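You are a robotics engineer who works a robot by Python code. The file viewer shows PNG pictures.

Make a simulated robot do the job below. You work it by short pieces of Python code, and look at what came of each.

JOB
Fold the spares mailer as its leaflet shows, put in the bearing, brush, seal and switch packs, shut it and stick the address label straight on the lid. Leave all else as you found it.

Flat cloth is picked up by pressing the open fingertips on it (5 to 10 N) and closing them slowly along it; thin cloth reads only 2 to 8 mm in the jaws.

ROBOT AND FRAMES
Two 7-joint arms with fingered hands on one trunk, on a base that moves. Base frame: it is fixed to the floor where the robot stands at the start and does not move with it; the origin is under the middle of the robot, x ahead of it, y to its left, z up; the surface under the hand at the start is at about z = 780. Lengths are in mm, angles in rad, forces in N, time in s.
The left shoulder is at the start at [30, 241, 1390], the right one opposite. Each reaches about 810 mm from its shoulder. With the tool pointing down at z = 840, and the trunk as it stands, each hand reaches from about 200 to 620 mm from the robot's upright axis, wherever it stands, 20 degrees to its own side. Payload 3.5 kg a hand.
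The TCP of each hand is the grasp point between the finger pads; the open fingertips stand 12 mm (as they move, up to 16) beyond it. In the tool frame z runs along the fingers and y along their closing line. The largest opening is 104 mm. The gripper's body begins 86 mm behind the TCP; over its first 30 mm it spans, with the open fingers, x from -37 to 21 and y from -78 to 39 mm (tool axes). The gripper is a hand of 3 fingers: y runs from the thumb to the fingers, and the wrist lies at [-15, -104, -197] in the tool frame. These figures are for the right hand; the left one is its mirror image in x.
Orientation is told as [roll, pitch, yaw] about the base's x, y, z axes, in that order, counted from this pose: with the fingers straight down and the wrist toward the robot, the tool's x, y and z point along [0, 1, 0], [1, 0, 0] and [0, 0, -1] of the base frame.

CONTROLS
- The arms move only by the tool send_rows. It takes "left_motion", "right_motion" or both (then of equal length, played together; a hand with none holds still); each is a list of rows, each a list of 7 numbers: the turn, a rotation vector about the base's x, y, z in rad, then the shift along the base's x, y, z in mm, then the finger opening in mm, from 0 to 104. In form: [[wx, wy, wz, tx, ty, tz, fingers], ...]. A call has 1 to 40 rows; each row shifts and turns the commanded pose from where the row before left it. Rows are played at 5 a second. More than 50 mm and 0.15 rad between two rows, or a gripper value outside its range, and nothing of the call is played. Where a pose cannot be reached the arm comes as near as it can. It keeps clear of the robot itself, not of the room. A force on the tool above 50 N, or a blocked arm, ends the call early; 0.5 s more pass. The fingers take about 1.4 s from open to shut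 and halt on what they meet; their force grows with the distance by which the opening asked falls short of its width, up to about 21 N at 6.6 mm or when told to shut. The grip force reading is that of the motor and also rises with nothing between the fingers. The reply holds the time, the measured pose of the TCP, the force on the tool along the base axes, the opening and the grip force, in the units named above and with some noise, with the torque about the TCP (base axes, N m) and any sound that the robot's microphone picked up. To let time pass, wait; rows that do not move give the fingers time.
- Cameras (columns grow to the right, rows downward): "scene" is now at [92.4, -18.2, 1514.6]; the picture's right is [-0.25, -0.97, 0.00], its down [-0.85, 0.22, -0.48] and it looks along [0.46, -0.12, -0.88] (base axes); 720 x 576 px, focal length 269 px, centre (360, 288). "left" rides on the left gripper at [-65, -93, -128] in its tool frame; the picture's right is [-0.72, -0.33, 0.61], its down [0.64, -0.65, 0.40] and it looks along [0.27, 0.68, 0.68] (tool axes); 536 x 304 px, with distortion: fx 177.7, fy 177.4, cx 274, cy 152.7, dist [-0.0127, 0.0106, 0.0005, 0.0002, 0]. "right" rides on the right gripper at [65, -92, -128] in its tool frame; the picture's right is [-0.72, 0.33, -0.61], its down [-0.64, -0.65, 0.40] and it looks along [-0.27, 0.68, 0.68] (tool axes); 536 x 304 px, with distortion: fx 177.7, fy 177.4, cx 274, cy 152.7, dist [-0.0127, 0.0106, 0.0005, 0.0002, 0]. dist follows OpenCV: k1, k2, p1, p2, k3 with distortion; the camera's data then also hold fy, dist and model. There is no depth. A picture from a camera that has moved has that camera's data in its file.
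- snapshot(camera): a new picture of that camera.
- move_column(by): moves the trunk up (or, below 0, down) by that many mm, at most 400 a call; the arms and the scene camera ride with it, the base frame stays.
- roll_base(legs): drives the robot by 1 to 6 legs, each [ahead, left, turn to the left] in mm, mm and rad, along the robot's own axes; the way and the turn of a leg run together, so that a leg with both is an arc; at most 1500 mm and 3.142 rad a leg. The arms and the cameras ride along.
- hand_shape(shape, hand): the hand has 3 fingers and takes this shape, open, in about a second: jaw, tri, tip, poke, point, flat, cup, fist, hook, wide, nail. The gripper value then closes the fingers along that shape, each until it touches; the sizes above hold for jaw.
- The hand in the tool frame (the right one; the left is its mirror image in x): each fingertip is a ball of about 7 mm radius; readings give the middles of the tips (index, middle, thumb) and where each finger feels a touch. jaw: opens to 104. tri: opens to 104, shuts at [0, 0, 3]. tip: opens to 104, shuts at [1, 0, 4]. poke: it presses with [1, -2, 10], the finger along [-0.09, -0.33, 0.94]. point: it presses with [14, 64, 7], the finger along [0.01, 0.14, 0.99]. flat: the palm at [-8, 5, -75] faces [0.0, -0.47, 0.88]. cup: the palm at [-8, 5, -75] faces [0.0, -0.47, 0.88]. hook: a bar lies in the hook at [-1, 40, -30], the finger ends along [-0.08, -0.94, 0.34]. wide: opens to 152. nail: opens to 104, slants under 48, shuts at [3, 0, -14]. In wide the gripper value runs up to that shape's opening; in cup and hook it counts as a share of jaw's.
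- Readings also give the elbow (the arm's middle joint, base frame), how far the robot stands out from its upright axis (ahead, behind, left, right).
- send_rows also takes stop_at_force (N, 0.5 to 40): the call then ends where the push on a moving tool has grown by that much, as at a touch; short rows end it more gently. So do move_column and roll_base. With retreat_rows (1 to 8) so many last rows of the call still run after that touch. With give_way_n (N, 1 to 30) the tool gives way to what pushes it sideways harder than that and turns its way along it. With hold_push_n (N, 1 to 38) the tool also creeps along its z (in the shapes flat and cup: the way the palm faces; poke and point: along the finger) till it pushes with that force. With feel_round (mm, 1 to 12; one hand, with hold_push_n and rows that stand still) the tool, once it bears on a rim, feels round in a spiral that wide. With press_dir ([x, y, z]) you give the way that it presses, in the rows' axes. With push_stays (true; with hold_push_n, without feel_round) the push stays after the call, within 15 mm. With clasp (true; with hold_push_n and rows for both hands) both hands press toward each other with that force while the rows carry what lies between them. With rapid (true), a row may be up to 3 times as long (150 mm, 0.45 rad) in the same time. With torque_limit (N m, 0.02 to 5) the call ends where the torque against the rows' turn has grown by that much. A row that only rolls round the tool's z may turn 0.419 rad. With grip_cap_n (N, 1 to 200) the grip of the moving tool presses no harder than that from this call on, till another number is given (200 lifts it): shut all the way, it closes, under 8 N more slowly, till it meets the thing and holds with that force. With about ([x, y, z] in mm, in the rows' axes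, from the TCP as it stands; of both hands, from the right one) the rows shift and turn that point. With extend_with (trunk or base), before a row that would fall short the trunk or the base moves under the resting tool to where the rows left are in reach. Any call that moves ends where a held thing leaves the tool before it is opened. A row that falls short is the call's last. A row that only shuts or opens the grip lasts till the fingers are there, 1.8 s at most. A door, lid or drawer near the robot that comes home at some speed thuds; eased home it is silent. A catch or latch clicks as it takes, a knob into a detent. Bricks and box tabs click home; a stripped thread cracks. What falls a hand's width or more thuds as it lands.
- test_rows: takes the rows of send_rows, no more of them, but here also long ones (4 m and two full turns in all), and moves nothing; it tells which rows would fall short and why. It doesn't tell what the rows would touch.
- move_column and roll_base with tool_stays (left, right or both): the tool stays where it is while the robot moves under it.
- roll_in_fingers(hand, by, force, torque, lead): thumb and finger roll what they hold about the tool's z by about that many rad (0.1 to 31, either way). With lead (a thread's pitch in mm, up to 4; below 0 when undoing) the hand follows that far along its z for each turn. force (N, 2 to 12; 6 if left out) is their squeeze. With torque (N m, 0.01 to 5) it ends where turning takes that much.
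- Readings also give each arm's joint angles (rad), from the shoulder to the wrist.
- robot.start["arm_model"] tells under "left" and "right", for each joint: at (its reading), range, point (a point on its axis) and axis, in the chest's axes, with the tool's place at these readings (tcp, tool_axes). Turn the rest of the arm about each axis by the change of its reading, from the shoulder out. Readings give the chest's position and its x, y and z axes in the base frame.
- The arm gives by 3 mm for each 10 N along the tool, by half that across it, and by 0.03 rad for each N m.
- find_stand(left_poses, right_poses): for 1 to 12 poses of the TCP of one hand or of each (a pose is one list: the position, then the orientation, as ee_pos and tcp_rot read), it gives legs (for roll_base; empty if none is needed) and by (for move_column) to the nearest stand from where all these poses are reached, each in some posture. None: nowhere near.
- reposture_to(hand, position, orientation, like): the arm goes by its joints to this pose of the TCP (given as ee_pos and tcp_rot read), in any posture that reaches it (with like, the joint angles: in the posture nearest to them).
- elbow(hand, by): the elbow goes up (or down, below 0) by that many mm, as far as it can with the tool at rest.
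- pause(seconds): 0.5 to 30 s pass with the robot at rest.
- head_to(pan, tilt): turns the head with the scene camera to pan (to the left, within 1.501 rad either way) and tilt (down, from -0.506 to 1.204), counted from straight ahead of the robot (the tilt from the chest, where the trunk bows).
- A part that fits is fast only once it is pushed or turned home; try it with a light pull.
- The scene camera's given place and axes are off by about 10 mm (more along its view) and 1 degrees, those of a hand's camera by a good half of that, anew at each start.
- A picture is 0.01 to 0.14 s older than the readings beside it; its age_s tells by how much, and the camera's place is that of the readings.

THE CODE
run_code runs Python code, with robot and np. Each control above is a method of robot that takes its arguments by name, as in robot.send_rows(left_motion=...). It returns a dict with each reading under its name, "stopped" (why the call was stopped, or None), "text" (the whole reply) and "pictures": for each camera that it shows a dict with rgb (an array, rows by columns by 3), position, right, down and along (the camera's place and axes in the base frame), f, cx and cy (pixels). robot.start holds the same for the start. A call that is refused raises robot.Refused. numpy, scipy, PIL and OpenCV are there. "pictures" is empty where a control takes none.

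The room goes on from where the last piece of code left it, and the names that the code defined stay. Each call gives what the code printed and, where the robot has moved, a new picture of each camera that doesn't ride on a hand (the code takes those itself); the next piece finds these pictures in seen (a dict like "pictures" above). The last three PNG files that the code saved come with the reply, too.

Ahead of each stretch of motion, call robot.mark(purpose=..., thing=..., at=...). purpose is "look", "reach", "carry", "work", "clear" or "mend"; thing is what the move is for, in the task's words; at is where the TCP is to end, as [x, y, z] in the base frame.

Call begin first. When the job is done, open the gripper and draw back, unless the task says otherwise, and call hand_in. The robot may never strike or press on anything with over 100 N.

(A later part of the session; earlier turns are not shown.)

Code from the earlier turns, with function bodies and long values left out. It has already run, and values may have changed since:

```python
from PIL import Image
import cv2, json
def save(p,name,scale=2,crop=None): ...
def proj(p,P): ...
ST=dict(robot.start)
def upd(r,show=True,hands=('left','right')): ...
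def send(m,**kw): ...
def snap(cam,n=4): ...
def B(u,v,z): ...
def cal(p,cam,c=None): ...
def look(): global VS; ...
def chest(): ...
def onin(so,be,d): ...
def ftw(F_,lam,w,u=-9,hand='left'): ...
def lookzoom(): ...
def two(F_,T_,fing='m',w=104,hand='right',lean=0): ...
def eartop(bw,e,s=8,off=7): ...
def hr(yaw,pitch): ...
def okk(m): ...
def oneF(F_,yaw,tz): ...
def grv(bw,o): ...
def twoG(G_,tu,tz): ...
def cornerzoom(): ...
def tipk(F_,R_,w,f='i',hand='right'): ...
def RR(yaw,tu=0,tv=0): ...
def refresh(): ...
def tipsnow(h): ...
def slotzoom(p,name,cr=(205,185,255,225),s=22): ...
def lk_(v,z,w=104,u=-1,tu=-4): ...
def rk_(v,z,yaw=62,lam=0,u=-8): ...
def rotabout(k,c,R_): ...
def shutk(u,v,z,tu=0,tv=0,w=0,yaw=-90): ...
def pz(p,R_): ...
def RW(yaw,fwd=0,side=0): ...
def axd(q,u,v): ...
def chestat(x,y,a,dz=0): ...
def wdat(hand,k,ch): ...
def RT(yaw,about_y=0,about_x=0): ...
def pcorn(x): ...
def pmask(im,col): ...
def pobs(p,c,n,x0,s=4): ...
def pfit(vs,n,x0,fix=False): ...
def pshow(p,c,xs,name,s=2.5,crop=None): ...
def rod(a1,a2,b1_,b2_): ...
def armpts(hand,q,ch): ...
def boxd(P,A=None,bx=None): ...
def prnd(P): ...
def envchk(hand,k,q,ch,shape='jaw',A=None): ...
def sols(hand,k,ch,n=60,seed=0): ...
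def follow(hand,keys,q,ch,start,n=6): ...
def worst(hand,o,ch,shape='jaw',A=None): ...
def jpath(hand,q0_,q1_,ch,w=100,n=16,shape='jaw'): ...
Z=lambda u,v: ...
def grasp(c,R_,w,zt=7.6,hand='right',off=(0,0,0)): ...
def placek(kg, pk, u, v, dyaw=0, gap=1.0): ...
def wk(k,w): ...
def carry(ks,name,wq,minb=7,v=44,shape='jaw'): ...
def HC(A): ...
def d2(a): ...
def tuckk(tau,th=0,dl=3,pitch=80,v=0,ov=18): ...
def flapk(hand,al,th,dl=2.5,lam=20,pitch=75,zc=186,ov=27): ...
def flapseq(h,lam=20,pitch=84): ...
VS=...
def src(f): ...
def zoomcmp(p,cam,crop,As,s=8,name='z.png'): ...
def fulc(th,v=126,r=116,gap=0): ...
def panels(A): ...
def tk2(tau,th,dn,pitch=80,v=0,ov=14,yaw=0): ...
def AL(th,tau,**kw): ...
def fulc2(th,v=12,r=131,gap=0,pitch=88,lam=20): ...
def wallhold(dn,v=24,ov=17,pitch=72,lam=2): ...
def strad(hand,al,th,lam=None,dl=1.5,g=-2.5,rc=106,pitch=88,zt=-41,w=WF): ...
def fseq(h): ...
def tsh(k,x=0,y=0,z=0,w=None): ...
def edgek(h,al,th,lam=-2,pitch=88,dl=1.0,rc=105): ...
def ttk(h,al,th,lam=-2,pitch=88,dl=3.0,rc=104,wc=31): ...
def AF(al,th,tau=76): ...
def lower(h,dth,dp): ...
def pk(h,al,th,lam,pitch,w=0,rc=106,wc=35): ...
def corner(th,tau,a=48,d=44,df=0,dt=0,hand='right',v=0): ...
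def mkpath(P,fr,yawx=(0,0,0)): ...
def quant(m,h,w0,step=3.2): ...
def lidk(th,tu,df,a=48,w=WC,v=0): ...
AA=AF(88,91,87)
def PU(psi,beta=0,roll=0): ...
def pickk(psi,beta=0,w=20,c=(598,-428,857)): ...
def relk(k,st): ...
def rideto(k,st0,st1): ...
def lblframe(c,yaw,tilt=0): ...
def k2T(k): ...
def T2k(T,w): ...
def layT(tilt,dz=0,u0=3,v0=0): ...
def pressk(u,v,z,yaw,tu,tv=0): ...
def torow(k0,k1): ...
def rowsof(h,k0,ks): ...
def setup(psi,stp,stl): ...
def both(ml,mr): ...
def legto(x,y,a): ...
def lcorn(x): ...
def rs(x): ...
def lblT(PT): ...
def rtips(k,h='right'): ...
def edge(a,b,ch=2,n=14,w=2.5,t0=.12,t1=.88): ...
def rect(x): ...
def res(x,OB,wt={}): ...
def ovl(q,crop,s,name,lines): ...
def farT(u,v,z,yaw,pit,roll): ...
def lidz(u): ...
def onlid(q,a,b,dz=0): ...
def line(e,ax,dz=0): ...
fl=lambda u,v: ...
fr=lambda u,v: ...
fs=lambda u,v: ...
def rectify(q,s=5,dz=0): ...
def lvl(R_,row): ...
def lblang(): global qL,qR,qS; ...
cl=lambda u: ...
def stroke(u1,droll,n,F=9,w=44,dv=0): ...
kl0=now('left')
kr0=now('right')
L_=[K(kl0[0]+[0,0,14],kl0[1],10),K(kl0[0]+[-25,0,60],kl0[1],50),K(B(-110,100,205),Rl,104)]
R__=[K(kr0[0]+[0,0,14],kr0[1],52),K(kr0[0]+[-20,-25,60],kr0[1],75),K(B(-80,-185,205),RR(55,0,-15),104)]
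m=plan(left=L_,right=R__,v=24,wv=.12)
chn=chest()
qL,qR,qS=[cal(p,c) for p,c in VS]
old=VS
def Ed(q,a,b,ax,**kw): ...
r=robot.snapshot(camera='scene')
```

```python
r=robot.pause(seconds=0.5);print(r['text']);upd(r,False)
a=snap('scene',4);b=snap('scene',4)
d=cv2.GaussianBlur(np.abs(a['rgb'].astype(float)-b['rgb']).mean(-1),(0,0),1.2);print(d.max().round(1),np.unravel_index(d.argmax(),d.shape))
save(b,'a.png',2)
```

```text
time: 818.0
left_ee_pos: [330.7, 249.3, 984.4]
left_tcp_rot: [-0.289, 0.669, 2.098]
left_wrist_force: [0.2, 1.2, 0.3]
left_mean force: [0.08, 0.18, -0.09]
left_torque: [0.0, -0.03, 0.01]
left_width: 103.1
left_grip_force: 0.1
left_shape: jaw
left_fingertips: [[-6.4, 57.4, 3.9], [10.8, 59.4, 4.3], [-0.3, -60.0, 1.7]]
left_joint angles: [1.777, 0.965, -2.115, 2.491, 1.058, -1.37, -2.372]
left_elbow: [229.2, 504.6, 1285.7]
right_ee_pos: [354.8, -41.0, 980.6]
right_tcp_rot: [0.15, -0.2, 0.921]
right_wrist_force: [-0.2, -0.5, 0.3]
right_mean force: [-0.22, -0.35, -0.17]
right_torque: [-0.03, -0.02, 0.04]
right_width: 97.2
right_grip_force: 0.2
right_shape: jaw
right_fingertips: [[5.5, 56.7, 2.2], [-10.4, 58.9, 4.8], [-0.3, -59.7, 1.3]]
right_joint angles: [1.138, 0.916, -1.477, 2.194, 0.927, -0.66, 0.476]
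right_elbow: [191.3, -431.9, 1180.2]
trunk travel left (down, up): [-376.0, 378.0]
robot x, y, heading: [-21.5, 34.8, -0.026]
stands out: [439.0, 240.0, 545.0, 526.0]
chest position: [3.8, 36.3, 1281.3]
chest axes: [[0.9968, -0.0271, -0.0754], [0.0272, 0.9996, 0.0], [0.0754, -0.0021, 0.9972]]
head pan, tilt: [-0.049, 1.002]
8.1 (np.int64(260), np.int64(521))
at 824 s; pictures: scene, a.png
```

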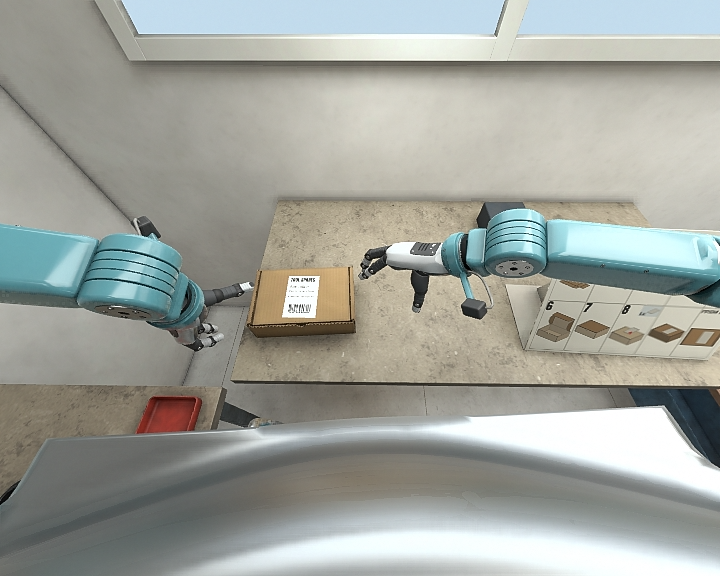

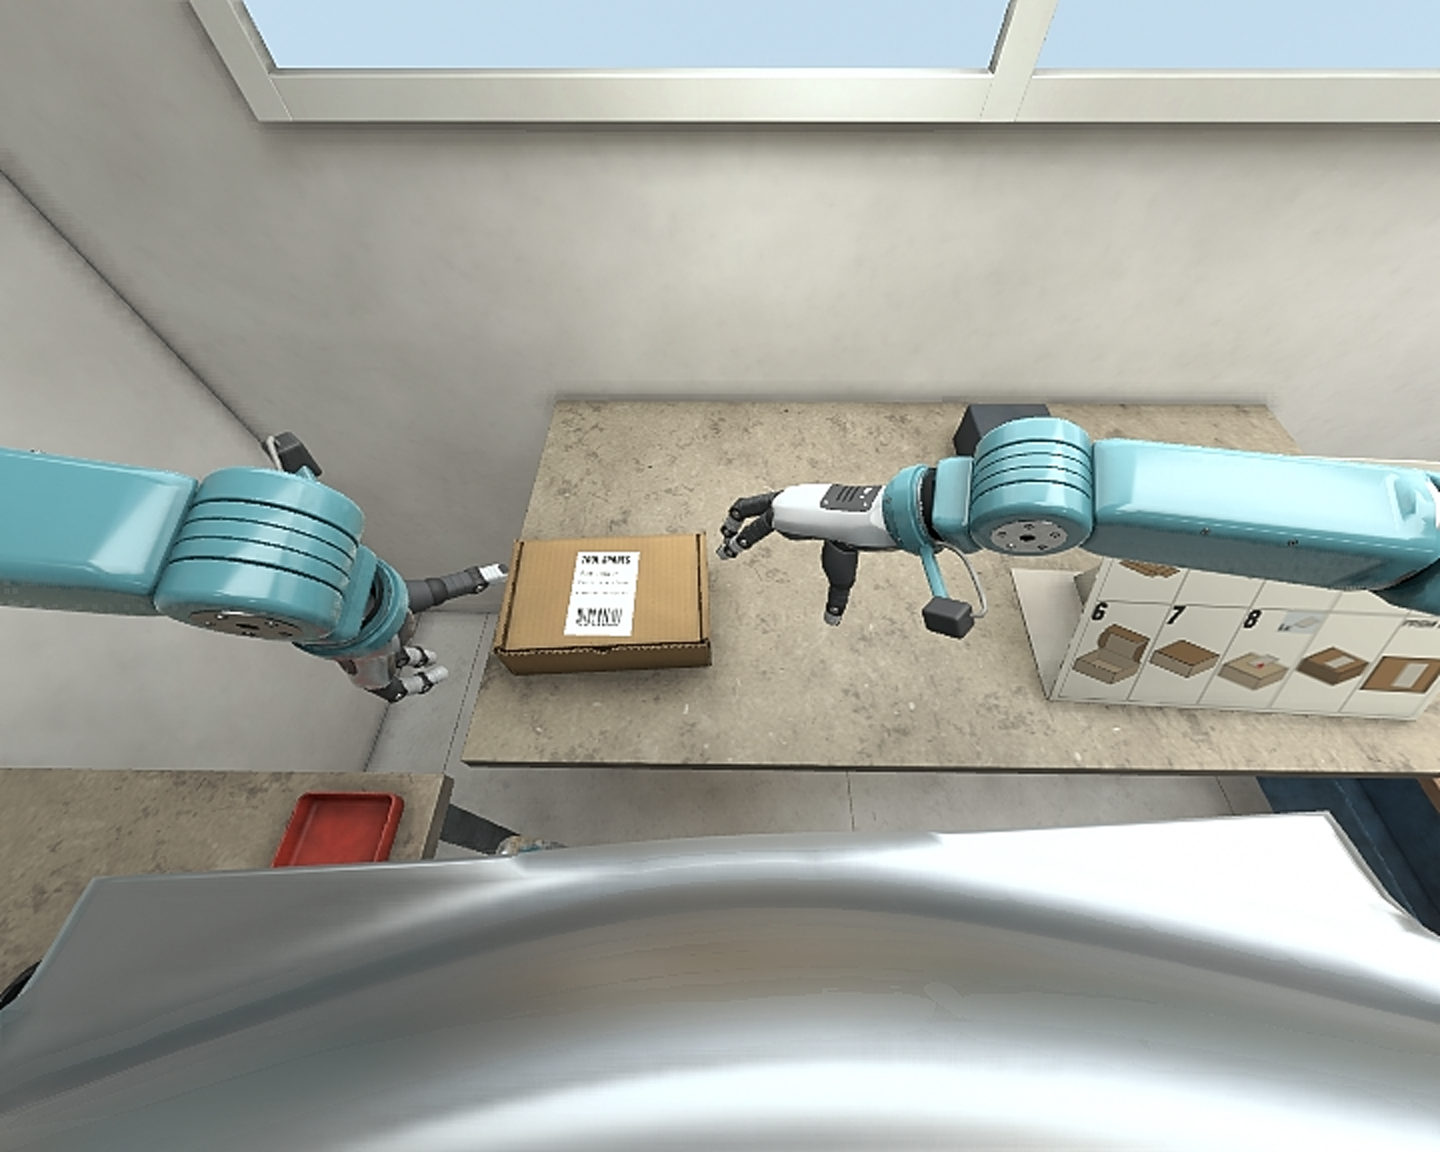

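Request:
hand_in()

```text
Handed in.
```

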